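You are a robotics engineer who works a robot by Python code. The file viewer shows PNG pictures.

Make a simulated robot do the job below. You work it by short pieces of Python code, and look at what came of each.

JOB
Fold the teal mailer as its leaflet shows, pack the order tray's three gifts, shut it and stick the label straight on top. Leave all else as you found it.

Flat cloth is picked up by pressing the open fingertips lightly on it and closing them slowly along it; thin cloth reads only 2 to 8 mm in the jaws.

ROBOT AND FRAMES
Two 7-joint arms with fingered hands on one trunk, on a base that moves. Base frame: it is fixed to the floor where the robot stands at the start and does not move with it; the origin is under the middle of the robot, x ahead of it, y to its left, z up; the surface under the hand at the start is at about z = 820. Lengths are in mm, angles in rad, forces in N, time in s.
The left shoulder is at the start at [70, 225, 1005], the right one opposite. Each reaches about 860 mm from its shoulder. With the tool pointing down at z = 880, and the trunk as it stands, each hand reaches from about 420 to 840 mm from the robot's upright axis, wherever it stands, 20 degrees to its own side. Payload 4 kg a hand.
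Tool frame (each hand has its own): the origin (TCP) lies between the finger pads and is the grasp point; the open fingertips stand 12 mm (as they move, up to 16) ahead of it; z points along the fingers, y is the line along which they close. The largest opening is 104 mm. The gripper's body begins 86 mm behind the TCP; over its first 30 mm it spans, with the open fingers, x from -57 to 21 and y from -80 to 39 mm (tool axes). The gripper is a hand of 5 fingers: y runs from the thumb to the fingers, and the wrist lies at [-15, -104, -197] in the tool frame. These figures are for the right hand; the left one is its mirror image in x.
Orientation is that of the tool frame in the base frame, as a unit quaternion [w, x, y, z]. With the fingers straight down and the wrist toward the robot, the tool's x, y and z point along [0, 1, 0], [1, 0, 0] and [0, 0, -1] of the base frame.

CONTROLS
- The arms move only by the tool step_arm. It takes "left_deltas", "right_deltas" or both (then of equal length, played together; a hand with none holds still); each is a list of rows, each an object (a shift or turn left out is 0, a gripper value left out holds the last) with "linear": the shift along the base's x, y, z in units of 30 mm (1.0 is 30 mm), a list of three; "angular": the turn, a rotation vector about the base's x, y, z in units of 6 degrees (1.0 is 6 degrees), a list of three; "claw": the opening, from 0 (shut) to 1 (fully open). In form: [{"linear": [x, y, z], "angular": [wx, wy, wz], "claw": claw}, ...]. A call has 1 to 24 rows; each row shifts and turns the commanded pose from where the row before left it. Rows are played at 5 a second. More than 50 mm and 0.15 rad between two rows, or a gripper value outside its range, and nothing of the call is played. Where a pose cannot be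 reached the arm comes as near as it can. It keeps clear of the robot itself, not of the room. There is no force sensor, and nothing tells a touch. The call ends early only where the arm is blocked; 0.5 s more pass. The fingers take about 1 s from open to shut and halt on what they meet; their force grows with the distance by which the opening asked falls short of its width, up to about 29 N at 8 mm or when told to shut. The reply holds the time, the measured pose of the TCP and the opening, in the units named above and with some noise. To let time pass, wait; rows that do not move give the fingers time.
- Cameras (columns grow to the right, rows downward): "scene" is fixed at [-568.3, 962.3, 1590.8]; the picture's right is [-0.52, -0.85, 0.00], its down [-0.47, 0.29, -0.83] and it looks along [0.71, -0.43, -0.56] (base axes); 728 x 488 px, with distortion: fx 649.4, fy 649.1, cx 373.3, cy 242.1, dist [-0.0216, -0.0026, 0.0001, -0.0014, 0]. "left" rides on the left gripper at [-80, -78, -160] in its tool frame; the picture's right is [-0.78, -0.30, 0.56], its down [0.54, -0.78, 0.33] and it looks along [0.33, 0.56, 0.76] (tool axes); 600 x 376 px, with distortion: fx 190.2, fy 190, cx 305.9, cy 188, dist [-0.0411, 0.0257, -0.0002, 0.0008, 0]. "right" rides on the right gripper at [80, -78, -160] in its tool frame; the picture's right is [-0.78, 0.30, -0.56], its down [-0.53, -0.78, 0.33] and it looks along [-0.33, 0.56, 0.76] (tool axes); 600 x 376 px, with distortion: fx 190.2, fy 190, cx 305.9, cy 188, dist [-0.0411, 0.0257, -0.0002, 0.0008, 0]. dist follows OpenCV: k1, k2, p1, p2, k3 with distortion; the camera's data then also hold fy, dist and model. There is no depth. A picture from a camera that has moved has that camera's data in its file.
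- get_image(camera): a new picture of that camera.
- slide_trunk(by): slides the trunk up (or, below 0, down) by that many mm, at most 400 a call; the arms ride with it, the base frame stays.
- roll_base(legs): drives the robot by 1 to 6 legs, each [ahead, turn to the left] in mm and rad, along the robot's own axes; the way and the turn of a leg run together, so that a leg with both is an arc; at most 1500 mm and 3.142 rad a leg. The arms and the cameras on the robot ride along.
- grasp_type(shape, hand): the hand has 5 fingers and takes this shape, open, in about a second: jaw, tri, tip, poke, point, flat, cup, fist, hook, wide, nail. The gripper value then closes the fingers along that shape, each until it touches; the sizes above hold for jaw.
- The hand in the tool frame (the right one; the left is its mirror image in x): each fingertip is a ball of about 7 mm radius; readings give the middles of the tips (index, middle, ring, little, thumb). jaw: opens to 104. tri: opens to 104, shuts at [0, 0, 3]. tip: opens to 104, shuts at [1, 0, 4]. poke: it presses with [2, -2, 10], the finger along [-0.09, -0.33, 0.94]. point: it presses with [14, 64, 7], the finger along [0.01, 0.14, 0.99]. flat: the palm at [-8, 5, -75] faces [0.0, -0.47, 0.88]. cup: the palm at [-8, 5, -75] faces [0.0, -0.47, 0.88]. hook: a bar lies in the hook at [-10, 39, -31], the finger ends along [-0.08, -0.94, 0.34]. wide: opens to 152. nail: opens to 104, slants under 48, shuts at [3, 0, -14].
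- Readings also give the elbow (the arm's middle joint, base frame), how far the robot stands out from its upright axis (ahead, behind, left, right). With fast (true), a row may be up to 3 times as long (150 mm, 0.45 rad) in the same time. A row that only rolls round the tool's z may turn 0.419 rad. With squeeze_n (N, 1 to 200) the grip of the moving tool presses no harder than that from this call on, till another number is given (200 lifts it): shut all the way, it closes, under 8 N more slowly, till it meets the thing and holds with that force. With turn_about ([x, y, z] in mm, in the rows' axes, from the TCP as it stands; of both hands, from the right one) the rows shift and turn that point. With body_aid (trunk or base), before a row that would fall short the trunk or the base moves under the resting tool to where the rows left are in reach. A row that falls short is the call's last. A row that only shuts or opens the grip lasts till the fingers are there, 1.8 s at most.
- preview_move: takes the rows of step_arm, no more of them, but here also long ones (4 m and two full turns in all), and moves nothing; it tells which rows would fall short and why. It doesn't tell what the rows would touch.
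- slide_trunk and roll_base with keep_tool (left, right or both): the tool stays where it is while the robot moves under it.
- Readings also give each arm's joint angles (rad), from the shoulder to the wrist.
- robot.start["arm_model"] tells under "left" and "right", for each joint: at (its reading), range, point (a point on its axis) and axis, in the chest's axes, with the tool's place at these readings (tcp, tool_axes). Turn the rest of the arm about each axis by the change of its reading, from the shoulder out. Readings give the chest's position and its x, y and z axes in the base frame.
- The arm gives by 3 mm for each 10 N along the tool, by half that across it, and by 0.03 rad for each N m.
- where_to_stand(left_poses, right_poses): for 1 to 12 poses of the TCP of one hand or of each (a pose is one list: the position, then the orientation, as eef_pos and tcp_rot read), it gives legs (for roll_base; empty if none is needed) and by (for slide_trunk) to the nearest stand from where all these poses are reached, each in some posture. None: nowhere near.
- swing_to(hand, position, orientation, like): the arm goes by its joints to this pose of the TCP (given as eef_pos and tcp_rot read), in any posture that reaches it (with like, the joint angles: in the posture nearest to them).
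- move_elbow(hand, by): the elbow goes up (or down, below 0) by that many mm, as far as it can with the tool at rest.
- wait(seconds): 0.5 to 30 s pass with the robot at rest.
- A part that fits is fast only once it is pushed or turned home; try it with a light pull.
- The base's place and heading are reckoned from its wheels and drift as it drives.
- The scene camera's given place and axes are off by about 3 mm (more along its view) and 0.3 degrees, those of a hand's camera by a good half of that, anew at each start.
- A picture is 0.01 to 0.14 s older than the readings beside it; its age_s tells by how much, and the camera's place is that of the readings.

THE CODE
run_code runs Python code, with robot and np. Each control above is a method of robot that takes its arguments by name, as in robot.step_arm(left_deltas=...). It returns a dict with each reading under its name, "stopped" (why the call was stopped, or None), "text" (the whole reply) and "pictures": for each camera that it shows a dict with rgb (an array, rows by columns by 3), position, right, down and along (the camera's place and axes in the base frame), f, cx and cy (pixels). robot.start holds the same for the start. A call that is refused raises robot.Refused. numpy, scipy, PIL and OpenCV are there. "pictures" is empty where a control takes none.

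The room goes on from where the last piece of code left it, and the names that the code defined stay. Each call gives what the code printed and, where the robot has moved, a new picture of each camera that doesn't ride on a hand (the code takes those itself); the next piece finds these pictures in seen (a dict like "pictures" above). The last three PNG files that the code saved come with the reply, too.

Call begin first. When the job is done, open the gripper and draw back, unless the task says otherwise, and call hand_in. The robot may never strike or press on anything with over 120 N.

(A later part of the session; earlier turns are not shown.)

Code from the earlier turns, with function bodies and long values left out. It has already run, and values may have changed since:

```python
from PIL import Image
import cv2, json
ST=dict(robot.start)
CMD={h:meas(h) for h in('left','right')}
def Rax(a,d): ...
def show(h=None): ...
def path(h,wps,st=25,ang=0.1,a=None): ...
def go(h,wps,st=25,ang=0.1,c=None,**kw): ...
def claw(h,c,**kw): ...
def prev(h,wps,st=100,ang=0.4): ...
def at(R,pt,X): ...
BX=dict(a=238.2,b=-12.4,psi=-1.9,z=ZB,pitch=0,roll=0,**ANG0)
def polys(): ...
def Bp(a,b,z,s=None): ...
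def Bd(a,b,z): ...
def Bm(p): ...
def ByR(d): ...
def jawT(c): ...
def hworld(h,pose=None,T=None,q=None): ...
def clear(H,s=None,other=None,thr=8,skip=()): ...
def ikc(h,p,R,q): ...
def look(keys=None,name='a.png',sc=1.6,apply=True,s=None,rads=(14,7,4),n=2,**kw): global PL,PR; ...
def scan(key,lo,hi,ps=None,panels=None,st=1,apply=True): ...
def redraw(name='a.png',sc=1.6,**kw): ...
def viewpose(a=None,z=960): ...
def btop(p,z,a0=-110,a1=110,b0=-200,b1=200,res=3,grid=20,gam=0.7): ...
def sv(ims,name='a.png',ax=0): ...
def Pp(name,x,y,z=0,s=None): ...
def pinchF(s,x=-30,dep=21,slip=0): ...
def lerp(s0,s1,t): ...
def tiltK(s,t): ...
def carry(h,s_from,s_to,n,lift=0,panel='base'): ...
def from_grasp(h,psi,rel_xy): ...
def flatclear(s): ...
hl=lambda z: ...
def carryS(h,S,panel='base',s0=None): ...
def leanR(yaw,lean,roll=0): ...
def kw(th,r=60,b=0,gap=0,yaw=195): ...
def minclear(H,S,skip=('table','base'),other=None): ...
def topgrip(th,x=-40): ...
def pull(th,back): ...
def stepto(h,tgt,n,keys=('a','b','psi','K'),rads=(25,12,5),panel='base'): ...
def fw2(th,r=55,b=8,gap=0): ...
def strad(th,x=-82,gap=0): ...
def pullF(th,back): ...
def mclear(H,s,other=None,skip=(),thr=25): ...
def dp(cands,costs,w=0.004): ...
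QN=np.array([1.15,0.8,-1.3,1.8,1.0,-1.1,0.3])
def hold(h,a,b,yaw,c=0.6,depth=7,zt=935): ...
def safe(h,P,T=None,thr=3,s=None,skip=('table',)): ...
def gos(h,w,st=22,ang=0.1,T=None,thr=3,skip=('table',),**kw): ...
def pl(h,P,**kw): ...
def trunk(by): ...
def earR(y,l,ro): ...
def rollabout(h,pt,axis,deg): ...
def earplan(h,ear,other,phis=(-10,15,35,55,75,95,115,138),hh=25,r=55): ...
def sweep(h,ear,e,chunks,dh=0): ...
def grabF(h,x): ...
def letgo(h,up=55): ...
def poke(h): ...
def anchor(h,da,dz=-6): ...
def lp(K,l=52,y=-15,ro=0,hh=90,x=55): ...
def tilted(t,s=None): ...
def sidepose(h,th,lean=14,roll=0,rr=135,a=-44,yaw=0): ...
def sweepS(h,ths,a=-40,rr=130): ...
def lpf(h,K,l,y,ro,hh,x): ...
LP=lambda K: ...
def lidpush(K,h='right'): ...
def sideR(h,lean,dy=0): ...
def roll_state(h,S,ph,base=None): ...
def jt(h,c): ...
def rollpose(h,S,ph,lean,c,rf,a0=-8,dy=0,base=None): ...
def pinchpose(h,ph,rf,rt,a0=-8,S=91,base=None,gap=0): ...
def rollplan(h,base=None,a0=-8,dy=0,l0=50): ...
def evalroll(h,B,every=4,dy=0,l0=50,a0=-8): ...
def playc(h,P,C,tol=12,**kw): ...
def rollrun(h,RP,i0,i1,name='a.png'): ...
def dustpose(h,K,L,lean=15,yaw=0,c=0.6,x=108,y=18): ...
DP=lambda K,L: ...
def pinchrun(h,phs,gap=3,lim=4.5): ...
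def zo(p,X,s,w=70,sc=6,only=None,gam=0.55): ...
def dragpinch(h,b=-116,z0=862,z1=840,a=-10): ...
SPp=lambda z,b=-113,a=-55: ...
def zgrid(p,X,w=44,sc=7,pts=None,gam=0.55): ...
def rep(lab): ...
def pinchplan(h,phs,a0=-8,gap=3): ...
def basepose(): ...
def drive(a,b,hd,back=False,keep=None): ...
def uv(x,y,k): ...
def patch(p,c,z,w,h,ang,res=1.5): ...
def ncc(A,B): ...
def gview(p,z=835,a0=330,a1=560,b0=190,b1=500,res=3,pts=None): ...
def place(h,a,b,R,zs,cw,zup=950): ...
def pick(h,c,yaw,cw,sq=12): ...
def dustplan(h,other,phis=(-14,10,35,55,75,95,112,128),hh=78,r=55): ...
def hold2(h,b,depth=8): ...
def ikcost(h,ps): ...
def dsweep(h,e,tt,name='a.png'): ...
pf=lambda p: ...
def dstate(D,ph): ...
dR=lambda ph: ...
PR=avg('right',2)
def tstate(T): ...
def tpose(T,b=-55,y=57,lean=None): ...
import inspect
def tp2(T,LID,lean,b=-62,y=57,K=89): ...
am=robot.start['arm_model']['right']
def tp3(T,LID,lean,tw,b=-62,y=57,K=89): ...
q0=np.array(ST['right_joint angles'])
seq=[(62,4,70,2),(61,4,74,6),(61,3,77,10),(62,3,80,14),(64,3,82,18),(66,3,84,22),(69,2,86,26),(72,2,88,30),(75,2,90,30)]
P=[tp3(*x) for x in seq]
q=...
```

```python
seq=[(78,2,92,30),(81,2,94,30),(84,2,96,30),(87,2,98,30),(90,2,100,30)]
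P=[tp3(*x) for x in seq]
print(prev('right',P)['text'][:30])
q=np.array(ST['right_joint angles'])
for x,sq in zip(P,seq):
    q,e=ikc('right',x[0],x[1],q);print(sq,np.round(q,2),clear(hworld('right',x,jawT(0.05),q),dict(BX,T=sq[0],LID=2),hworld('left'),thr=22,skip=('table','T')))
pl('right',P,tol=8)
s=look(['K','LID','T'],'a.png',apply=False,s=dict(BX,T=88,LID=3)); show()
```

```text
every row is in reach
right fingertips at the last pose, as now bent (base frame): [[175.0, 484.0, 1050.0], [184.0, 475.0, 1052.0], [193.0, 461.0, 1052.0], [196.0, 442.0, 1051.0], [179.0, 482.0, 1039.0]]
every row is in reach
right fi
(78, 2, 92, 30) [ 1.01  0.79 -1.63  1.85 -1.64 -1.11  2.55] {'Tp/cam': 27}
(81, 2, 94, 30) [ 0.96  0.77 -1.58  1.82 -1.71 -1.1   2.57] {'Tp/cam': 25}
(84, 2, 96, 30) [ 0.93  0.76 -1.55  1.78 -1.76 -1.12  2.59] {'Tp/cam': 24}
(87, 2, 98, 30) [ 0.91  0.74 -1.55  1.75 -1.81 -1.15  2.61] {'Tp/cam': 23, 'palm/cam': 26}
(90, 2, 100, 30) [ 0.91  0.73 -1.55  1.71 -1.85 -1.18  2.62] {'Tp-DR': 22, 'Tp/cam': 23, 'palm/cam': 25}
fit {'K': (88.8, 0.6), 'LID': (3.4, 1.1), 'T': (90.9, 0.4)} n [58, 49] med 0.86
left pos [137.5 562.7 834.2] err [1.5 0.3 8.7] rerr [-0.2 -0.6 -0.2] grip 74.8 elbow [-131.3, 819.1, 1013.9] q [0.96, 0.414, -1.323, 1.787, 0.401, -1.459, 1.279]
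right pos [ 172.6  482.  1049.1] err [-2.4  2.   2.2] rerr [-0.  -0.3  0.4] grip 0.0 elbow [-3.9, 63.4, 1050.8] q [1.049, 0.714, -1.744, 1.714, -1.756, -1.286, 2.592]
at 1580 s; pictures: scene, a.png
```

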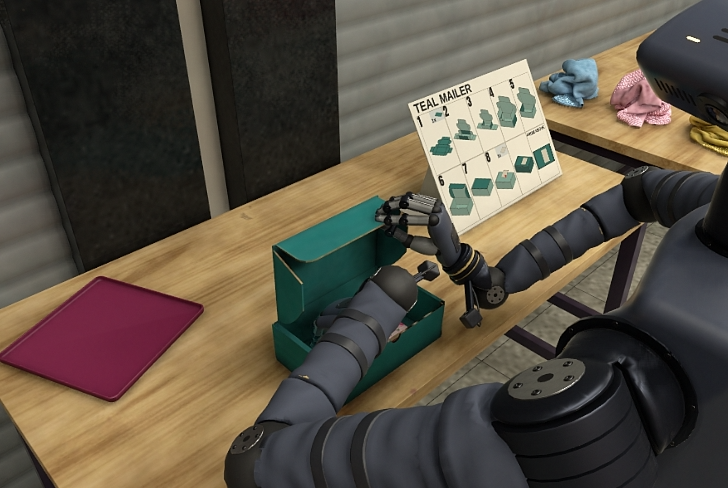

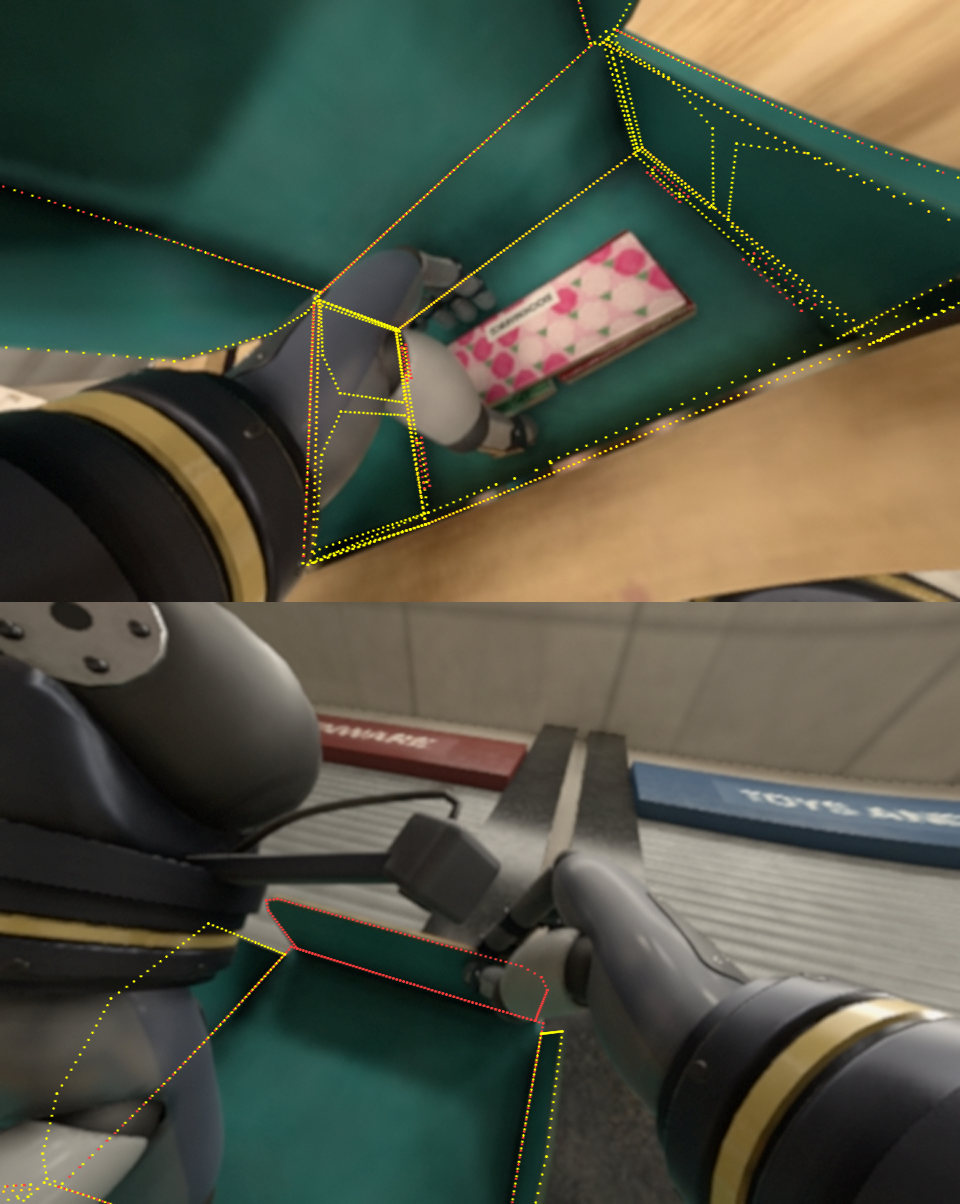

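```python
seq=[(85,1,95,30),(80,1,90,30),(75,1,85,30),(70,1,80,30),(65,1,75,30),(61,1,72,30)]
P=[tp3(*x) for x in seq]
pl('right',P,tol=8)
show()
claw('right',0.3,squeeze_n=30)
p,R=CMD['right']
gos('right',[(p-R[:,2]*35,R),(p-R[:,2]*60+np.array([0,0,20])+(Bp(0,-40,0)-Bp(0,0,0)),R)],st=15,T=jawT(0.3),skip=('table','T'))
s=look(['K','LID','T'],'a.png',apply=False,s=dict(BX,T=56,LID=2)); show()
```

```text
left pos [137.7 562.8 834.2] err [1.7 0.4 8.7] rerr [-0.2 -0.6 -0.2] grip 74.8 elbow [-133.1, 821.5, 1013.6] q [0.958, 0.414, -1.325, 1.785, 0.4, -1.457, 1.279]
right pos [ 182.7  483.9 1077.2] err [-1.9  1.9  0.1] rerr [0.1 0.2 0.2] grip 0.0 elbow [-8.9, 25.3, 1103.2] q [1.208, 0.871, -1.688, 2.073, -1.08, -0.93, 2.363]
fit {'K': (84.8, 0.6), 'LID': (9.5, 1.1), 'T': (53.2, 0.8)} n [62, 101] med 0.37
left pos [137.8 562.7 834.1] err [1.8 0.3 8.6] rerr [-0.2 -0.6 -0.2] grip 74.8 elbow [-133.1, 821.5, 1013.6] q [0.958, 0.414, -1.323, 1.785, 0.4, -1.457, 1.279]
right pos [ 155.7  400.9 1113.6] err [1.3 1.1 0.5] rerr [0.1 0.1 0.3] grip 28.9 elbow [-75.1, -48.2, 1134.7] q [1.21, 1.19, -1.639, 2.283, -1.138, -0.831, 2.457]
at 1585 s; pictures: scene, a.png
```

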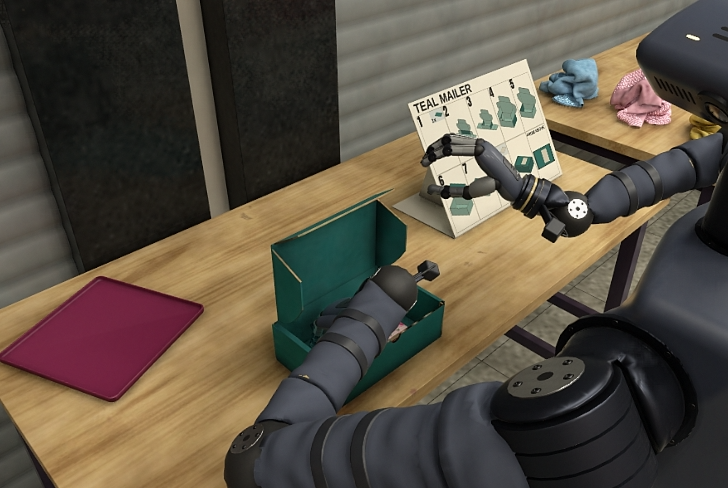

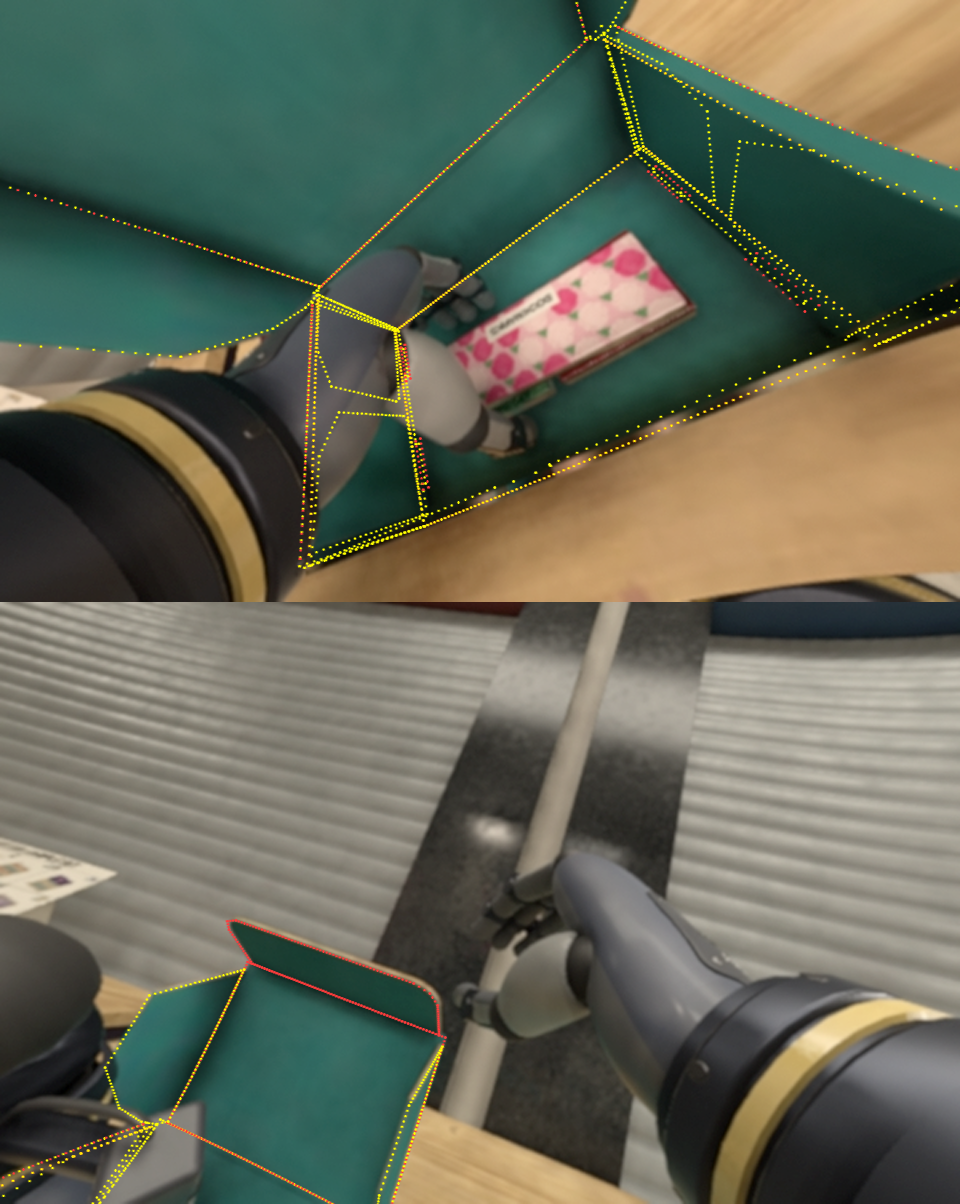

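```python
BX.update(K=85.5,LID=8.5,T=53.5)
RL=CMD['left'][1]
p=CMD['left'][0]
go('left',[(p+np.array([0,0,14]),RL)],st=4,tol=12)
w=[(Bp(-7,25,905),RL),(Bp(-25,30,940),RL),(Bp(-90,60,960),RL),(Bp(-130,90,980),RL)]
print(prev('left',w)['text'][:30])
gos('left',w,st=15,T=jt('left',0.74),thr=2)
s=look(['a','b','psi','F','K','LID','T','DL','DR'],'a.png',apply=False); show()
```

```text
every row is in reach
left fingertips at the last pose, as now bent (base frame): [[47.0, 606.0, 976.0], [43.0, 622.0, 976.0], [40.0, 638.0, 979.0], [37.0, 653.0, 994.0], [-44.0, 593.0, 977.0]]
every row is in reach
left fin
fit {'a': (129.9, 0.2), 'b': (45.3, 0.1), 'psi': (-1.2, 0.1), 'F': (87.0, 0.5), 'K': (89.4, 0.7), 'LID': (2.5, 1.2), 'T': (56.0, 0.7), 'DL': (92.0, 0.6), 'DR': (88.0, 0.6)} n [293, 120] med 0.15
left pos [  1.3 603.3 980.6] err [0.  2.7 0.6] rerr [-0.3  0.1 -0.1] grip 77.1 elbow [-148.3, 895.5, 1106.1] q [1.237, 0.677, -1.274, 2.423, 0.792, -1.836, 1.515]
right pos [ 154.8  402.  1112.6] err [ 0.4  2.2 -0.5] rerr [0.1 0.1 0.3] grip 28.9 elbow [-74.5, -49.9, 1140.2] q [1.237, 1.189, -1.67, 2.283, -1.138, -0.841, 2.463]
at 1590 s; pictures: scene, a.png
```

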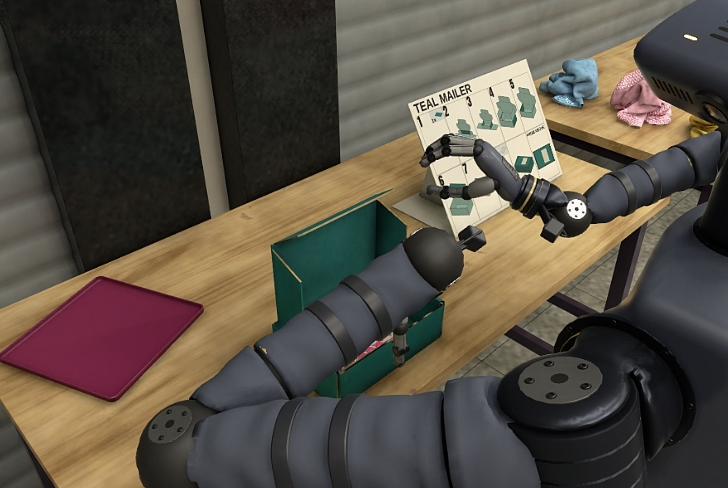

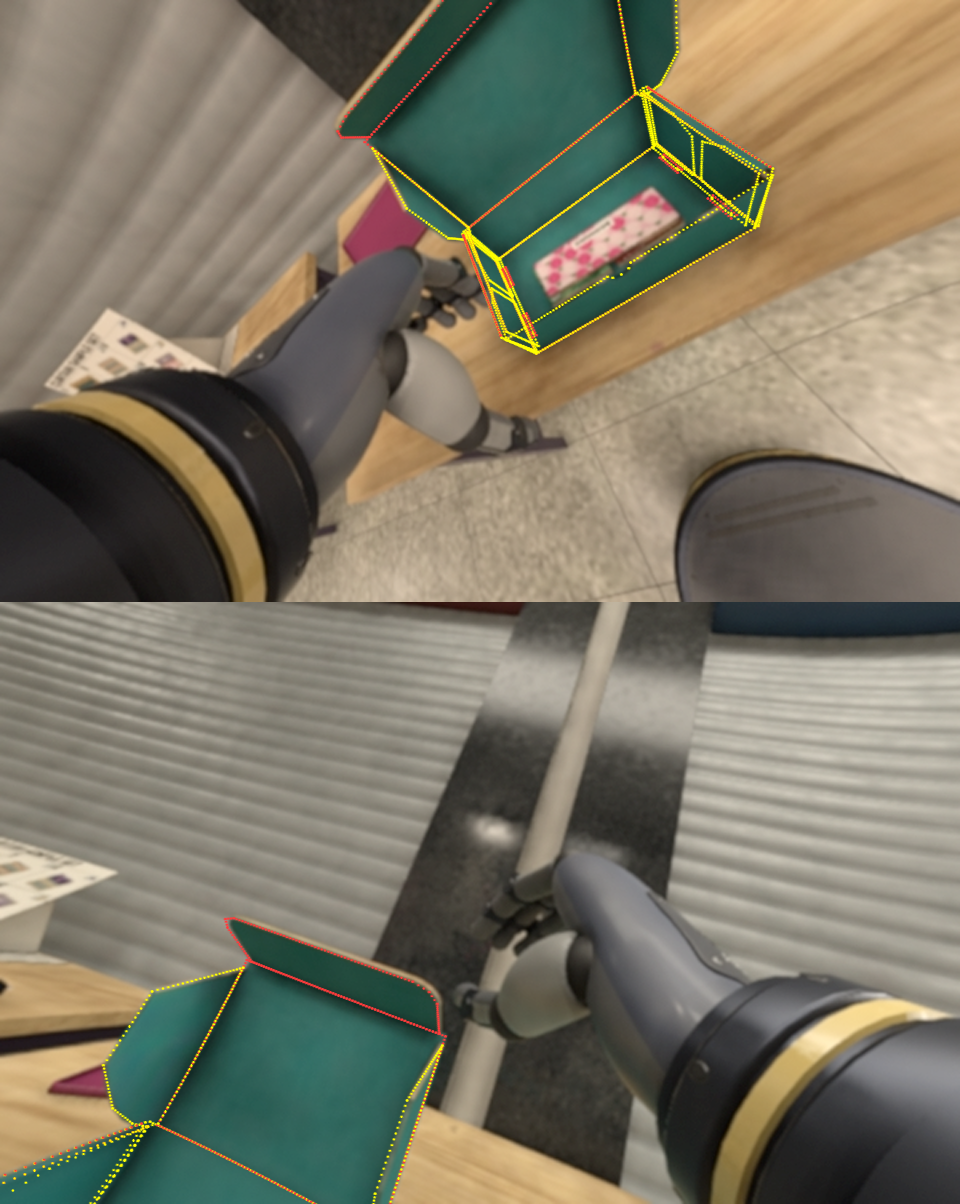

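```python
BX.update(a=129.9,b=45.4,psi=-1.1,F=87.5,K=88.5,LID=3.5,T=55.5,DL=91,DR=88)
def cst(lam,T,K=89): return dict(BX,K=K,LID=lam+90-K,T=T)
for c in [0.3,0.48,0.6,0.8,1.0]: print(c,np.round(jawT(c),1).tolist())
# backstop
qL=np.array(ST['left_joint angles'])
for b0 in [30,45]:
  for yaw in [-90,-87,-93]:
    R=ByR(yaw);Tt=jt('left',0.9)
    x=at(R,Tt[4],Bp(76+1.25+7.5+1,b0+53,821.5+58))
    q,e=ikc('left',x[0],x[1],qL)
    print(b0,yaw,round(e,1),np.round(q,2),np.round([Bm(x[0]+R@t) for t in Tt]).tolist(),clear(hworld('left',x,Tt,q),cst(58,62),None,thr=14))
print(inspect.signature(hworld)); print(np.round(polys()['DL'],1).tolist(), np.round(polys()['T'],1).tolist())
```

```text
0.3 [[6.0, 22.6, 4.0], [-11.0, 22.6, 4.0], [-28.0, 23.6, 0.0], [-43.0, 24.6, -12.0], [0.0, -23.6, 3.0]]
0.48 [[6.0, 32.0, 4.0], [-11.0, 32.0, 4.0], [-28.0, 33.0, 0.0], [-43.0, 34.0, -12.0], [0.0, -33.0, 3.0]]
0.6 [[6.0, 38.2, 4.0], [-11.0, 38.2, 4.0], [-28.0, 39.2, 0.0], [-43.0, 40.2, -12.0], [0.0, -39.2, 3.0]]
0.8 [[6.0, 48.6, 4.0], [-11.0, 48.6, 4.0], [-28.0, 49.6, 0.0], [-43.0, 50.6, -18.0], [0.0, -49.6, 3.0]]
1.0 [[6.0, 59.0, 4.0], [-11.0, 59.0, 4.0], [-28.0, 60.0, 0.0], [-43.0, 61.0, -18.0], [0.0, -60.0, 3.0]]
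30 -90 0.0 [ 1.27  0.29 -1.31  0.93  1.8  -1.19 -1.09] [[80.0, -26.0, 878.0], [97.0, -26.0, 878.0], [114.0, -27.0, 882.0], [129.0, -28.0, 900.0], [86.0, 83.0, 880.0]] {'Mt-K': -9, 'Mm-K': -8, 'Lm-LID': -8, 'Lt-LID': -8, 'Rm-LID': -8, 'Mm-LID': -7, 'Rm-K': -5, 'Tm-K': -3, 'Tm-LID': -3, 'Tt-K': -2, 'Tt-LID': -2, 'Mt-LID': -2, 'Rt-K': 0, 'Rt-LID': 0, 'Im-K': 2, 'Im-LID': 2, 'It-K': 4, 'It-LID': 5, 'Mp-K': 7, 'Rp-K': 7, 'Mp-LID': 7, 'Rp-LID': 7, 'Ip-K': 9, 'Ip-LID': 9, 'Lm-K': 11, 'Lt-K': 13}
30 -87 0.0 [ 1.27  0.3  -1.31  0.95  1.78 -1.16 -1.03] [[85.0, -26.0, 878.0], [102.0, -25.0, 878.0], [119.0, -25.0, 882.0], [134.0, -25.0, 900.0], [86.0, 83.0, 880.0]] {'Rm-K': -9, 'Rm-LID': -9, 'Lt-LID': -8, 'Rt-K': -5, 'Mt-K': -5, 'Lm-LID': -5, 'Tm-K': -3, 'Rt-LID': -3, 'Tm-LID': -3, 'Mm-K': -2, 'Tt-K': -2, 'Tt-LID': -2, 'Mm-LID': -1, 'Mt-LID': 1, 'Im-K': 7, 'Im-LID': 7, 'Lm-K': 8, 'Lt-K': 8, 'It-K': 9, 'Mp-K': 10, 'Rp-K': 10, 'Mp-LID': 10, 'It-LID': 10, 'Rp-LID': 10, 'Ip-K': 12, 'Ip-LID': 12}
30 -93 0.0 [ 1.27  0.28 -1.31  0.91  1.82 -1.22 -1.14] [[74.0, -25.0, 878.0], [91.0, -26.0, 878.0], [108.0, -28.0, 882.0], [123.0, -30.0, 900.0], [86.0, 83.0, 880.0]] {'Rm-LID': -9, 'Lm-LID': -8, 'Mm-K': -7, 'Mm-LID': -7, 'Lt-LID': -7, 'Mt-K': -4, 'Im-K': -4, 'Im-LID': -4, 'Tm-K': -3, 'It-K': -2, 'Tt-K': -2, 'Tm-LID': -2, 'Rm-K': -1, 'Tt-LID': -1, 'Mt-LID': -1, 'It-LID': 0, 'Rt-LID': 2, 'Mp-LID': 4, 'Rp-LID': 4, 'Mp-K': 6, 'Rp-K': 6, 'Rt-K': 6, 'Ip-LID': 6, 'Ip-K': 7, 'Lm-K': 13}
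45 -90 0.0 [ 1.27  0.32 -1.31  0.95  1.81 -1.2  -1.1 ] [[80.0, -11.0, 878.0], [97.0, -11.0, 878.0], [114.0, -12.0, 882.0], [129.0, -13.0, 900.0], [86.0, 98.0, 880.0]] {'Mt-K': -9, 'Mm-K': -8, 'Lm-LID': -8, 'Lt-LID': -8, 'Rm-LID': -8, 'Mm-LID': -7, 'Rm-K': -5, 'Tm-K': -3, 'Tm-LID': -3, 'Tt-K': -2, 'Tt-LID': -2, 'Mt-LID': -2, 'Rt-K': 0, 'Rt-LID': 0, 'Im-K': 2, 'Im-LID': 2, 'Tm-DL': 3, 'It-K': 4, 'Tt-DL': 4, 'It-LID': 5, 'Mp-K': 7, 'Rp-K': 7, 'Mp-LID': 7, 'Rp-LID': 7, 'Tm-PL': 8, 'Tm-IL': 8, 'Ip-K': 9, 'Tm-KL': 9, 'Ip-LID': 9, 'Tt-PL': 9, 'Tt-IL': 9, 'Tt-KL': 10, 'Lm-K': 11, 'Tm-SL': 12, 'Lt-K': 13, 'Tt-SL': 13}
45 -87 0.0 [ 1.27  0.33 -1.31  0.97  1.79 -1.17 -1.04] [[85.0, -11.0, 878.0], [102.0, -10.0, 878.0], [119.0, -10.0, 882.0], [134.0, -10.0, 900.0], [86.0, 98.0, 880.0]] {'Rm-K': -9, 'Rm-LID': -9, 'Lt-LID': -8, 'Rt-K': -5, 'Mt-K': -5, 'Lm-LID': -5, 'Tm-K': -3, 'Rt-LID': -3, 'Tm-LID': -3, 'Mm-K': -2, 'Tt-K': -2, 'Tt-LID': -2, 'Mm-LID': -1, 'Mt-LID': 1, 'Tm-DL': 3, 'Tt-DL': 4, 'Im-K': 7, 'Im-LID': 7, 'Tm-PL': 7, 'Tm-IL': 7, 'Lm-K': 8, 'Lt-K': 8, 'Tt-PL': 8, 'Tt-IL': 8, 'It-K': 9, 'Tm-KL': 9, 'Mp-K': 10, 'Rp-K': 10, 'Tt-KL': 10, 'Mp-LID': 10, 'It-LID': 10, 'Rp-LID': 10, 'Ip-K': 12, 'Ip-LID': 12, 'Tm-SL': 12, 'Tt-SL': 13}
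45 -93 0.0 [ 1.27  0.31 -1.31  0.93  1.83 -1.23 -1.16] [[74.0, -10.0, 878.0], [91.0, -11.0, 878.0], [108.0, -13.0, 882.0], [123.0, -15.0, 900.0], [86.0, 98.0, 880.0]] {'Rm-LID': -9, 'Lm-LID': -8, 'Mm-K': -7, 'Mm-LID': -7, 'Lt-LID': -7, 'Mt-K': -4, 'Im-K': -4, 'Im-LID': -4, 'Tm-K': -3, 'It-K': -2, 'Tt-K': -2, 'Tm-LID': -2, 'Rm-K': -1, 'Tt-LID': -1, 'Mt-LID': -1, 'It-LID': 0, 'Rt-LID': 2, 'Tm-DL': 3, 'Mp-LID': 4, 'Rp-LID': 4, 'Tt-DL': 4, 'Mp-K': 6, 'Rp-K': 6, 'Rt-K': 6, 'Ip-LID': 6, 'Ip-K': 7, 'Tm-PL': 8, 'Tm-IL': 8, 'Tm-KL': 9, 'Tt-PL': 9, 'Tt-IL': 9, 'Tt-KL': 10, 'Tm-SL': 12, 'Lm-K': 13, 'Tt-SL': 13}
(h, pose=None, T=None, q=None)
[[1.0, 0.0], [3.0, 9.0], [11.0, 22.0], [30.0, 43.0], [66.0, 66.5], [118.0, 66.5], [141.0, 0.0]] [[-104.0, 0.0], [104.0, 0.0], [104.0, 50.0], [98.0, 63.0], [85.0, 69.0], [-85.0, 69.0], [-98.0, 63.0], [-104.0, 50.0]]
at 1590 s; pictures: none, as the robot has not moved
```

```python
def backpose(b0=30,c=0.9,gap=0,h=58,tilt=0,K=89):
    R=ByR(-87); Tt=jt('left',c)
    R=Rax(Bp(0,1,0)-Bp(0,0,0),tilt)@R
    X=Pp('K',0,h,-(1.25+7+gap),dict(BX,K=K)); X=X+(Bp(0,b0,0)-Bp(0,0,0))
    return at(R,(Tt[4]+Tt[0])/2,X)
for tilt in [0,8]:
    x=backpose(tilt=tilt);q,e=ikc('left',x[0],x[1],qL)
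    print(tilt,round(e,1),np.round(q,2),np.round([Bm(x[0]+x[1]@t) for t in jt('left',0.9)]).tolist(),clear(hworld('left',x,jawT(0.9),q),cst(58,62),None,thr=14))
# right hand closing poses: thumb ball on the tuck's outer face
def cpose(lam,T,lean,y=45,c=0.48,b=25,K=89,gap=0):
    R=leanR(0,lean)
    return at(R,jawT(c)[4],Pp('T',-b,y,-(1.25+7+gap),cst(lam,T,K)))
qR=np.array(QN,float) if not isinstance(QN,dict) else np.array(QN['right'])
print(QN)
q=np.array(ST['right_joint angles'])
for lam,T,lean in [(2,56,28),(2,88,28),(10,80,28),(20,72,28),(30,68,28),(45,65,28),(55,63,28),(60,62,28),(61,75,28),(62,88,28),(63,100,30)]:
    x=cpose(lam,T,lean); q,e=ikc('right',x[0],x[1],q)
    s=cst(lam,T)
    print(lam,T,np.round(Bm(x[0])),round(e,1),np.round(q,2),'tip',np.round(Bm(Pp('T',0,69,-1.25,s)),1),clear(hworld('right',x,jawT(0.48),q),s,hworld('left',backpose(),jawT(0.9)) if lam>50 else None,thr=9))
```

```text
0 0.0 [ 1.27  0.3  -1.31  0.96  1.78 -1.16 -1.03] [[85.0, -24.0, 879.0], [102.0, -24.0, 879.0], [119.0, -24.0, 883.0], [134.0, -24.0, 901.0], [85.0, 84.0, 880.0]] {'Tm-K': -3, 'Tm-LID': -3, 'Tt-K': -2, 'Im-K': -2, 'Tt-LID': -2, 'Im-LID': -2, 'It-K': -1, 'It-LID': 1, 'Ip-K': 9, 'Ip-LID': 9}
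8 0.0 [ 1.29  0.19 -1.27  0.71  1.83 -1.32 -1.09] [[85.0, -24.0, 879.0], [102.0, -24.0, 876.0], [119.0, -24.0, 878.0], [137.0, -24.0, 894.0], [86.0, 84.0, 880.0]] {'Tt-K': -1, 'It-K': 0, 'Tm-K': 0, 'Tm-LID': 0, 'Im-K': 1, 'Tt-LID': 1, 'Im-LID': 1, 'It-LID': 3, 'Ip-K': 11, 'Ip-LID': 11}
[ 1.15  0.8  -1.3   1.8   1.   -1.1   0.3 ]
2 56 [  66.   25. 1097.] 0.0 [ 1.7   0.26 -1.6   1.8   0.56 -1.53  1.58] tip [  14.3    0.  1086. ] {'Tm-T': -3, 'Tt-T': -2}
2 88 [  55.   25. 1075.] 0.0 [ 1.67  0.27 -1.64  1.84  0.52 -1.55  1.63] tip [   3.2    0.  1049.6] {'Tt-T': -1, 'Tm-T': 7}
10 80 [  34.   25. 1073.] 0.0 [ 1.69  0.27 -1.66  1.91  0.53 -1.6   1.68] tip [ -17.5    0.  1047.5] {'Tt-T': -1, 'Tm-T': 7}
20 72 [   9.   25. 1064.] 0.0 [ 1.71  0.26 -1.7   1.99  0.54 -1.65  1.76] tip [ -42.6   -0.  1038.3] {'Tt-T': -1, 'Tm-T': 7}
30 68 [ -15.   25. 1049.] 0.0 [ 1.73  0.24 -1.75  2.06  0.54 -1.69  1.85] tip [ -65.6   -0.  1020.2] {'Tt-T': -1}
45 65 [ -45.   25. 1015.] 0.0 [ 1.7   0.19 -1.83  2.13  0.5  -1.76  1.97] tip [-93.3   0.  982.4] {'Tt-T': -1}
55 63 [-61.  25. 989.] 0.0 [ 1.65  0.17 -1.89  2.15  0.45 -1.8   2.03] tip [-106.2   -0.   953.7] {'Tt-T': -1}
60 62 [-66.  25. 975.] 0.0 [ 1.61  0.16 -1.91  2.15  0.42 -1.82  2.04] tip [-110.9    0.   938.5] {'Tt-T': -1}
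61 75 [-62.  25. 963.] 0.0 [ 1.57  0.17 -1.91  2.13  0.36 -1.82  2.02] tip [-101.8    0.   923. ] {'Tt-T': -1, 'Mt-LID': 4, 'It-LID': 4, 'Rt-LID': 7}
62 88 [-56.  25. 953.] 0.0 [ 1.5   0.18 -1.89  2.1   0.3  -1.81  1.97] tip [-89.8  -0.  910.3] {'Tt-T': -1, 'Mt-LID': 0, 'It-LID': 0, 'Rt-LID': 3}
63 100 [-49.  25. 946.] 0.0 [ 1.43  0.2  -1.87  2.08  0.2  -1.82  1.92] tip [-76.8   0.  901.5] {'Tt-T': -1, 'Mt-LID': 0, 'It-LID': 0, 'Rt-LID': 3}
at 1590 s; pictures: none, as the robot has not moved
```

```python
Rb=backpose()[1]
w=[(Bp(-100,190,990),ByR(-30)),(Bp(-20,240,970),ByR(-70)),(Bp(70,240,930),Rb)]
print(prev('left',w)['text'][:30])
gos('left',w,T=jawT(0.9),c=0.9)
x=cpose(2,56,28,y=48,gap=0); pre=(x[0]+np.array([0,0,35]),x[1])
w=[(Bp(-10,-110,1160),leanR(5,45)),pre]
print(prev('right',w)['text'][:30])
gos('right',w,T=jawT(0.48),c=0.48)
s=look(['a','b','psi','F','K','LID','T','DL','DR'],'a.png',apply=False); show()
```

```text
every row is in reach
left fingertips at the last pose, as now bent (base frame): [[172.0, 744.0, 926.0], [188.0, 748.0, 926.0], [204.0, 752.0, 929.0], [218.0, 756.0, 944.0], [154.0, 834.0, 927.0]]
every row is in reach
left fin
every row is in reach
right fingertips at the last pose, as now bent (base frame): [[223.0, 587.0, 1140.0], [226.0, 570.0, 1140.0], [229.0, 554.0, 1144.0], [228.0, 539.0, 1156.0], [185.0, 573.0, 1120.0]]
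every row is in reach
right fi
fit {'a': (130.8, 0.5), 'b': (44.5, 0.2), 'psi': (-1.0, 0.1), 'F': (86.7, 0.5), 'K': (89.6, 0.5), 'LID': (1.0, 0.6), 'T': (54.3, 0.5), 'DL': (92.1, 0.7), 'DR': (89.6, 0.8)} n [327, 209] med 0.58
left pos [163.2 789.3 928.6] err [-3.6  1.2 -1.4] rerr [ 0.2 -0.1 -0.2] grip 93.8 elbow [-158.4, 904.3, 1111.6] q [1.257, 0.719, -1.154, 1.084, 1.873, -1.419, -1.248]
right pos [ 202.7  577.  1133.6] err [-1.3  0.7 -0.4] rerr [ 0.3 -0.   0. ] grip 47.4 elbow [57.9, 215.5, 1240.1] q [1.735, 0.264, -1.52, 1.791, 0.611, -1.564, 1.511]
at 1598 s; pictures: scene, a.png
```

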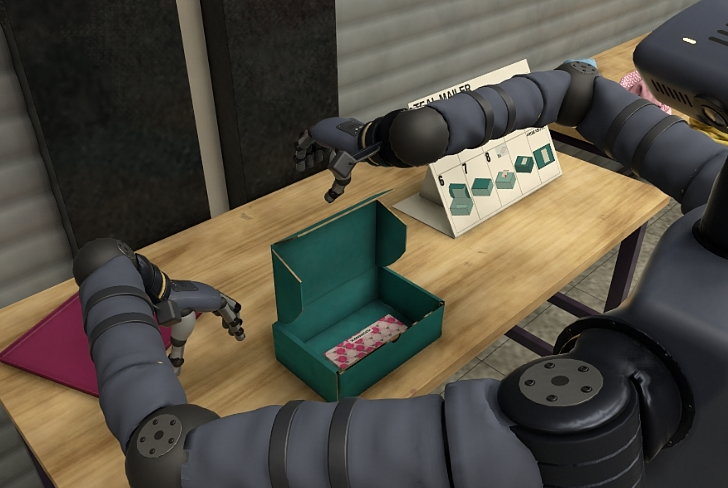

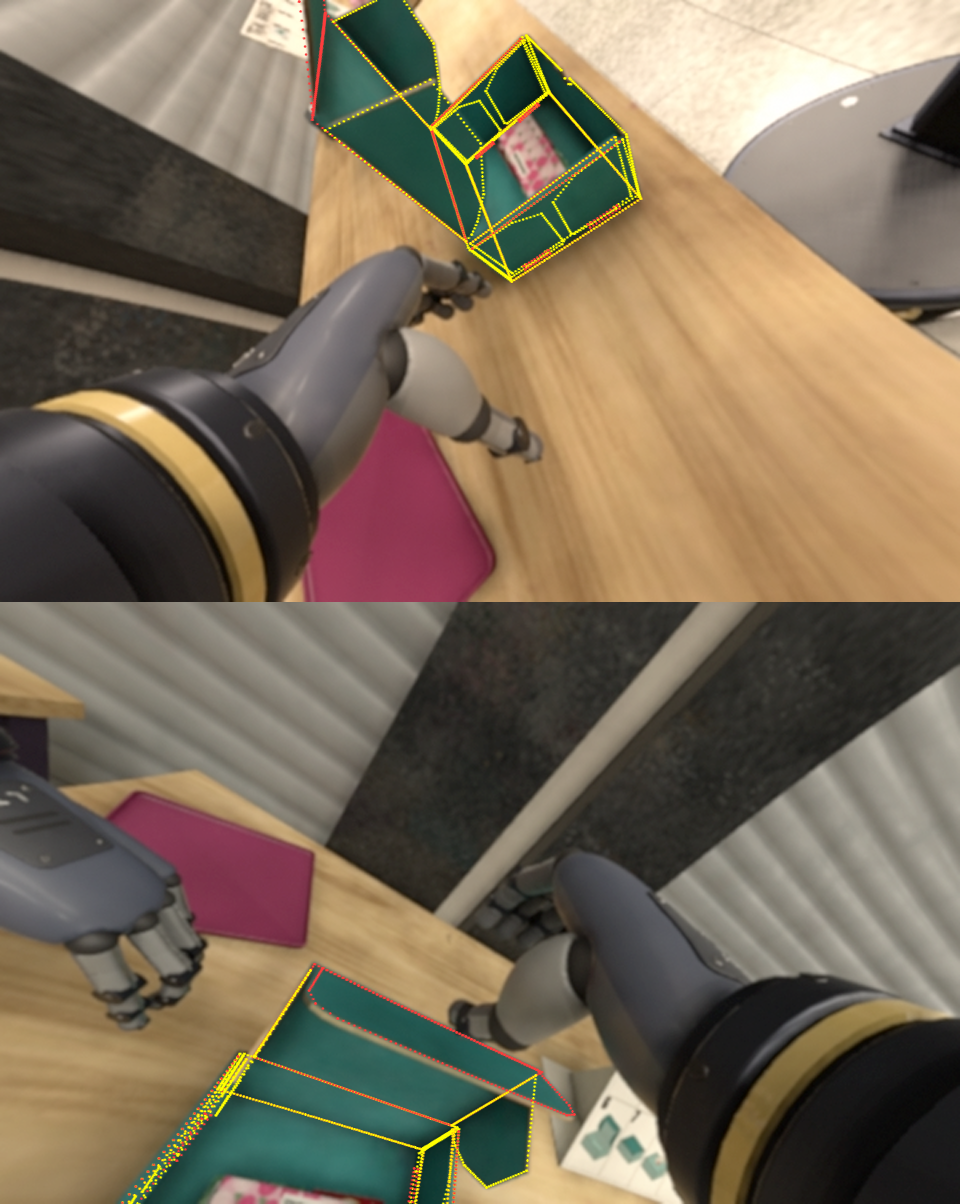

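```python
BX.update(a=130.2,b=45.0,psi=-1.05,F=87,K=89.5,LID=1.5,T=54.5,DL=92,DR=89)
def Tof(l): return np.interp(l,[1,10,20,30,45,60],[54.5,62,67,69,68,65])
def Kof(l): return np.interp(l,[0,30],[89.5,90.5])
x=cpose(1,54.5,28,y=48,gap=3,K=89.5)
go('right',[x],st=10,tol=6)
P=[cpose(l,Tof(l),28,y=48,K=Kof(l)) for l in np.arange(1,30.1,1.8)]
pl('right',P,tol=6)
s=look(['a','b','psi','K','LID','T','DL','DR'],'a.png',apply=False,s=cst(30,69,90.5)); show()
```

```text
fit {'a': (130.3, 0.1), 'b': (45.7, 0.2), 'psi': (-1.0, 0.1), 'K': (90.6, 0.2), 'LID': (30.4, 0.2), 'T': (70.5, 1.1), 'DL': (95.3, 1.9), 'DR': (87.6, 1.7)} n [358, 287] med 0.39
left pos [163.1 789.3 928.6] err [-3.7  1.2 -1.4] rerr [ 0.2 -0.1 -0.2] grip 93.8 elbow [-158.3, 905.0, 1111.1] q [1.26, 0.719, -1.152, 1.086, 1.873, -1.421, -1.246]
right pos [ 122.4  559.6 1048.1] err [-0.5  0.6  0.3] rerr [ 0.4  0.2 -0. ] grip 49.8 elbow [65.2, 219.9, 1194.4] q [1.609, 0.253, -1.637, 2.073, 0.468, -1.766, 1.747]
at 1603 s; pictures: scene, a.png
```

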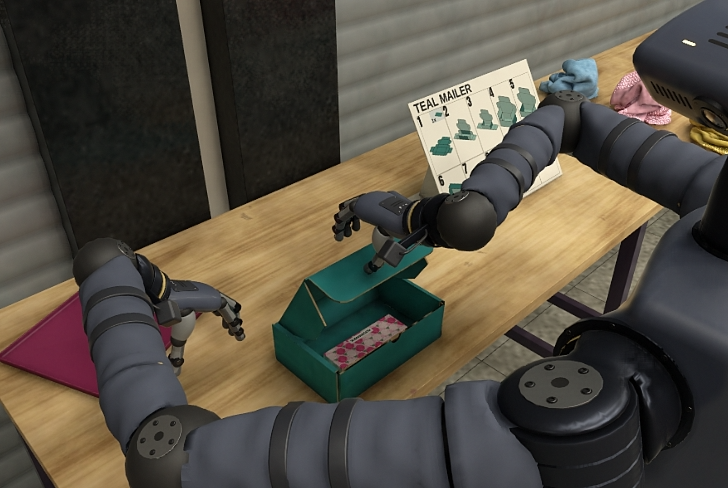

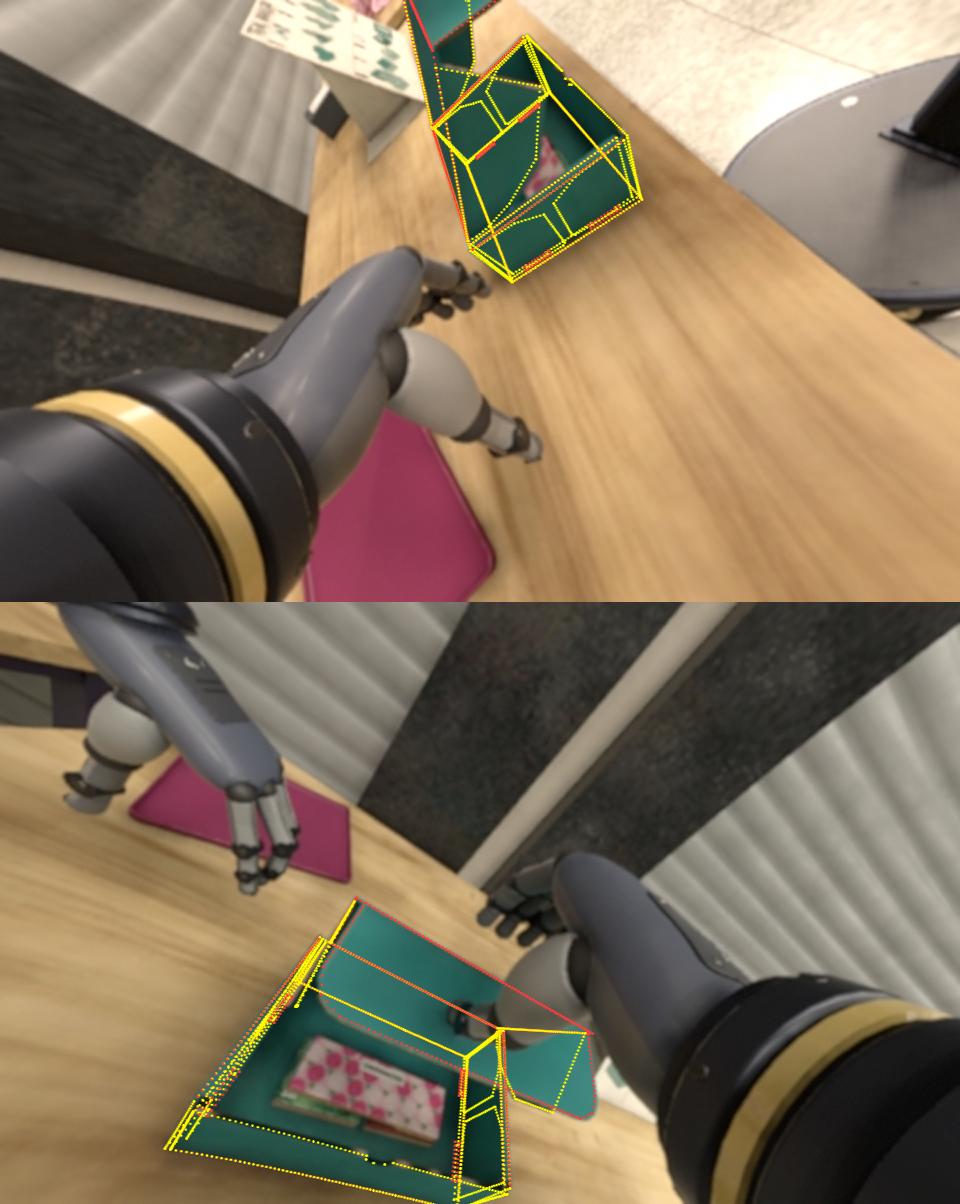

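```python
P=[cpose(l,Tof(l),28,y=48,K=Kof(l)) for l in np.arange(31.5,48.1,1.5)]
pl('right',P,tol=6)
s=look(['a','b','psi','K','LID','T','DL','DR'],'a.png',apply=False,s=cst(48,68,90.5)); show()
Image.fromarray(cv2.resize(PR['rgb'][150:376,80:400].astype(np.uint8),None,fx=3,fy=3,interpolation=cv2.INTER_CUBIC)).save('b.png')
```

```text
fit {'a': (130.5, 0.1), 'b': (45.2, 0.1), 'psi': (-0.9, 0.1), 'K': (90.7, 0.2), 'LID': (47.0, 0.2), 'T': (70.9, 0.6), 'DL': (107.7, 17.1), 'DR': (89.0, 50.0)} n [306, 282] med 0.36
left pos [163.4 789.3 929. ] err [-3.4  1.2 -1. ] rerr [ 0.3 -0.2 -0.2] grip 93.8 elbow [-158.7, 905.0, 1109.4] q [1.26, 0.719, -1.152, 1.086, 1.873, -1.421, -1.244]
right pos [  88.7  551.9 1004.7] err [-0.  -0.   0.5] rerr [ 0.4  0.2 -0. ] grip 50.0 elbow [62.1, 233.1, 1169.1] q [1.524, 0.218, -1.716, 2.15, 0.372, -1.857, 1.84]
at 1606 s; pictures: scene, a.png, b.png
```

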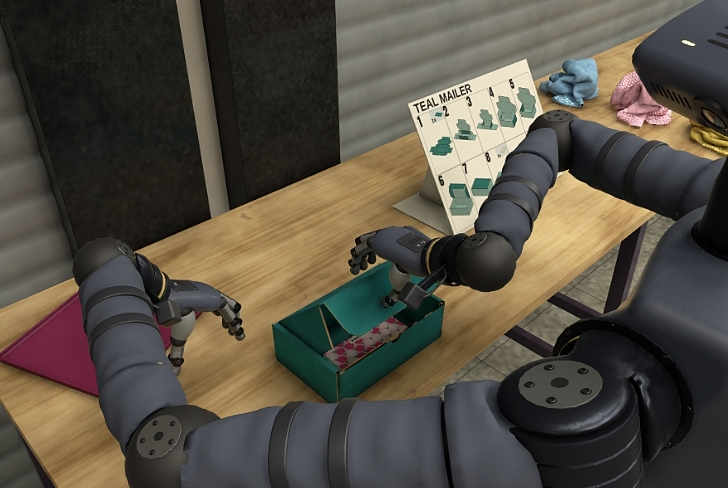

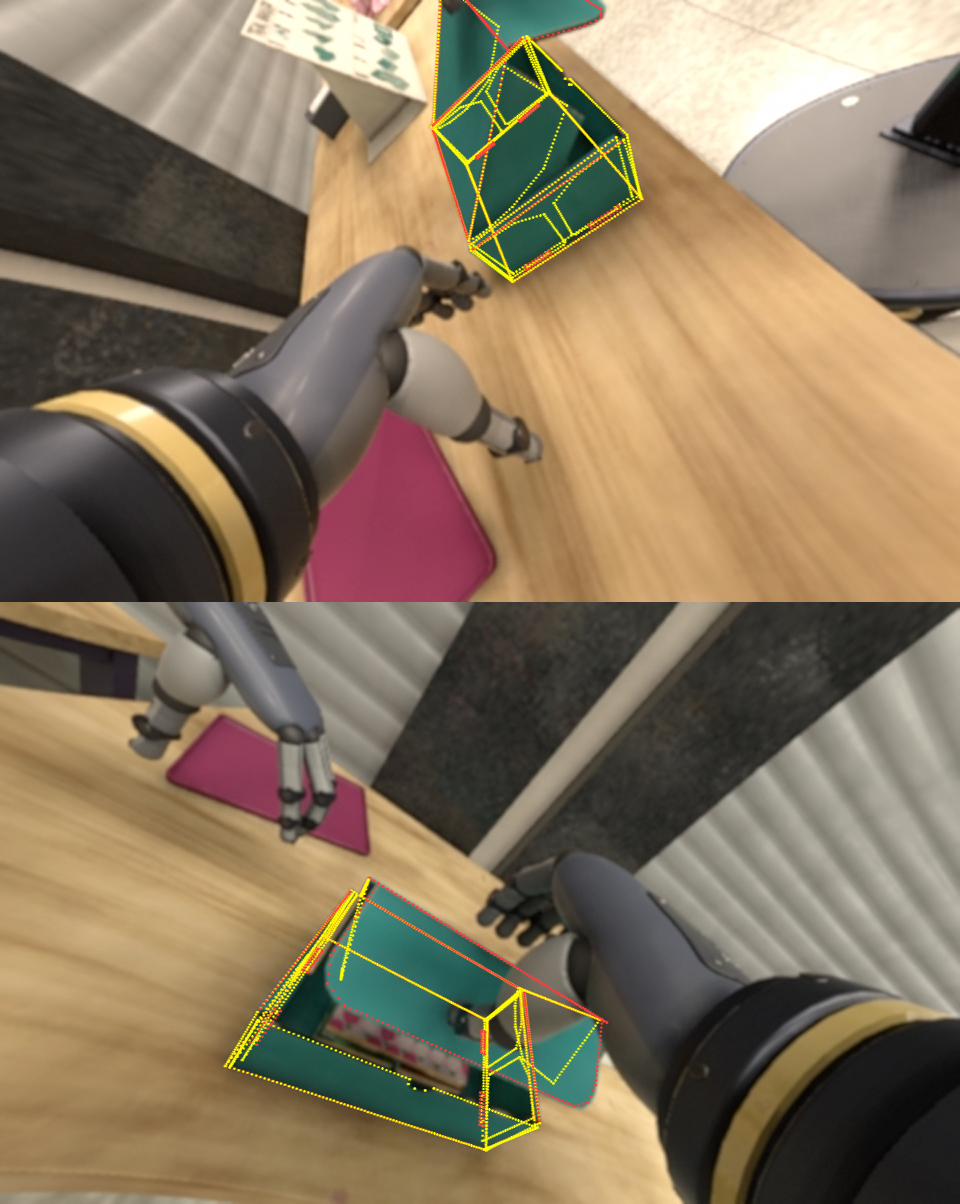

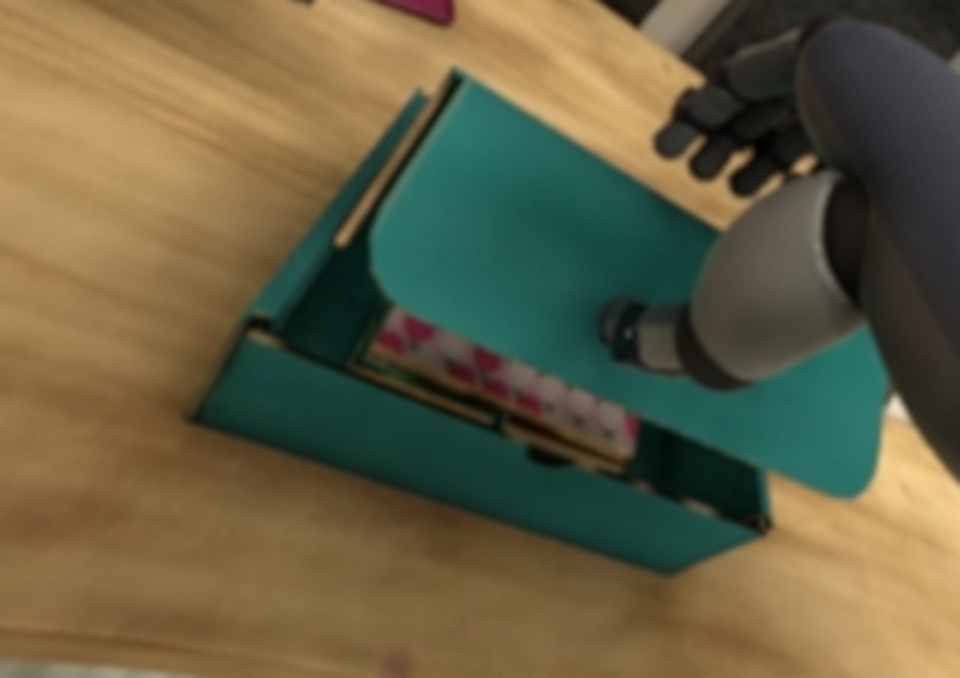

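```python
P=[cpose(l,68,28,y=48,K=90.5) for l in np.arange(49.5,57.1,1.5)]
pl('right',P,tol=6)
s=look(['a','b','psi','K','LID','T'],'a.png',apply=False,s=cst(57,69,90.5)); show()
BX.update({k:s[k] for k in ['a','b','psi','K','LID','T']})
x=backpose(b0=25,gap=8,h=52,tilt=5,K=90.5)
w=[(Bp(105,200,925),x[1]),(Bp(105,60,900),x[1]),x]
print(prev('left',w)['text'][:30])
safe('left',path('left',w,20,0.1),jawT(0.9),2)
print(clear(hworld('left',x,jawT(0.9)),None,hworld('right',None,jawT(0.48)),thr=30))
```

```text
fit {'a': (130.0, 0.1), 'b': (45.3, 0.2), 'psi': (-0.9, 0.1), 'K': (89.5, 0.2), 'LID': (57.3, 0.3), 'T': (67.7, 0.4)} n [304, 328] med 0.62
left pos [163.  789.3 928.7] err [-3.8  1.2 -1.3] rerr [ 0.2 -0.1 -0.2] grip 93.8 elbow [-156.8, 907.3, 1107.5] q [1.265, 0.721, -1.152, 1.087, 1.873, -1.426, -1.241]
right pos [ 75.3 550.3 977.1] err [-2.3  0.7 -0.9] rerr [0.3 0.3 0. ] grip 50.0 elbow [61.2, 239.0, 1150.7] q [1.496, 0.199, -1.777, 2.162, 0.333, -1.874, 1.894]
every row is in reach
left fingertips at the last pose, as now bent (base frame): [[240.0, 530.0, 873.0], [257.0, 536.0, 872.0], [273.0, 539.0, 873.0], [289.0, 545.0, 889.0], [219.0, 637.0, 874.0]]
every row is in reach
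left fin
{'Tm-K': 6, 'Tm-LID': 6, 'It-K': 7, 'Tt-K': 7, 'Im-K': 7, 'Im-LID': 7, 'Tt-LID': 8, 'Ip-K': 11, 'Ip-LID': 11, 'It-LID': 11, 'Tp-K': 19, 'Tp-LID': 19, 'Tm-DL': 23, 'Mm-K': 24, 'Mt-K': 24, 'Mm-LID': 24, 'Tt-DL': 24, 'Mp-K': 26, 'Mp-LID': 26, 'Mt-LID': 27, 'Tm-IL': 27, 'Tm-PL': 28, 'Tt-IL': 28, 'Tm-KL': 29, 'Tt-PL': 29}
at 1608 s; pictures: scene, a.png
```

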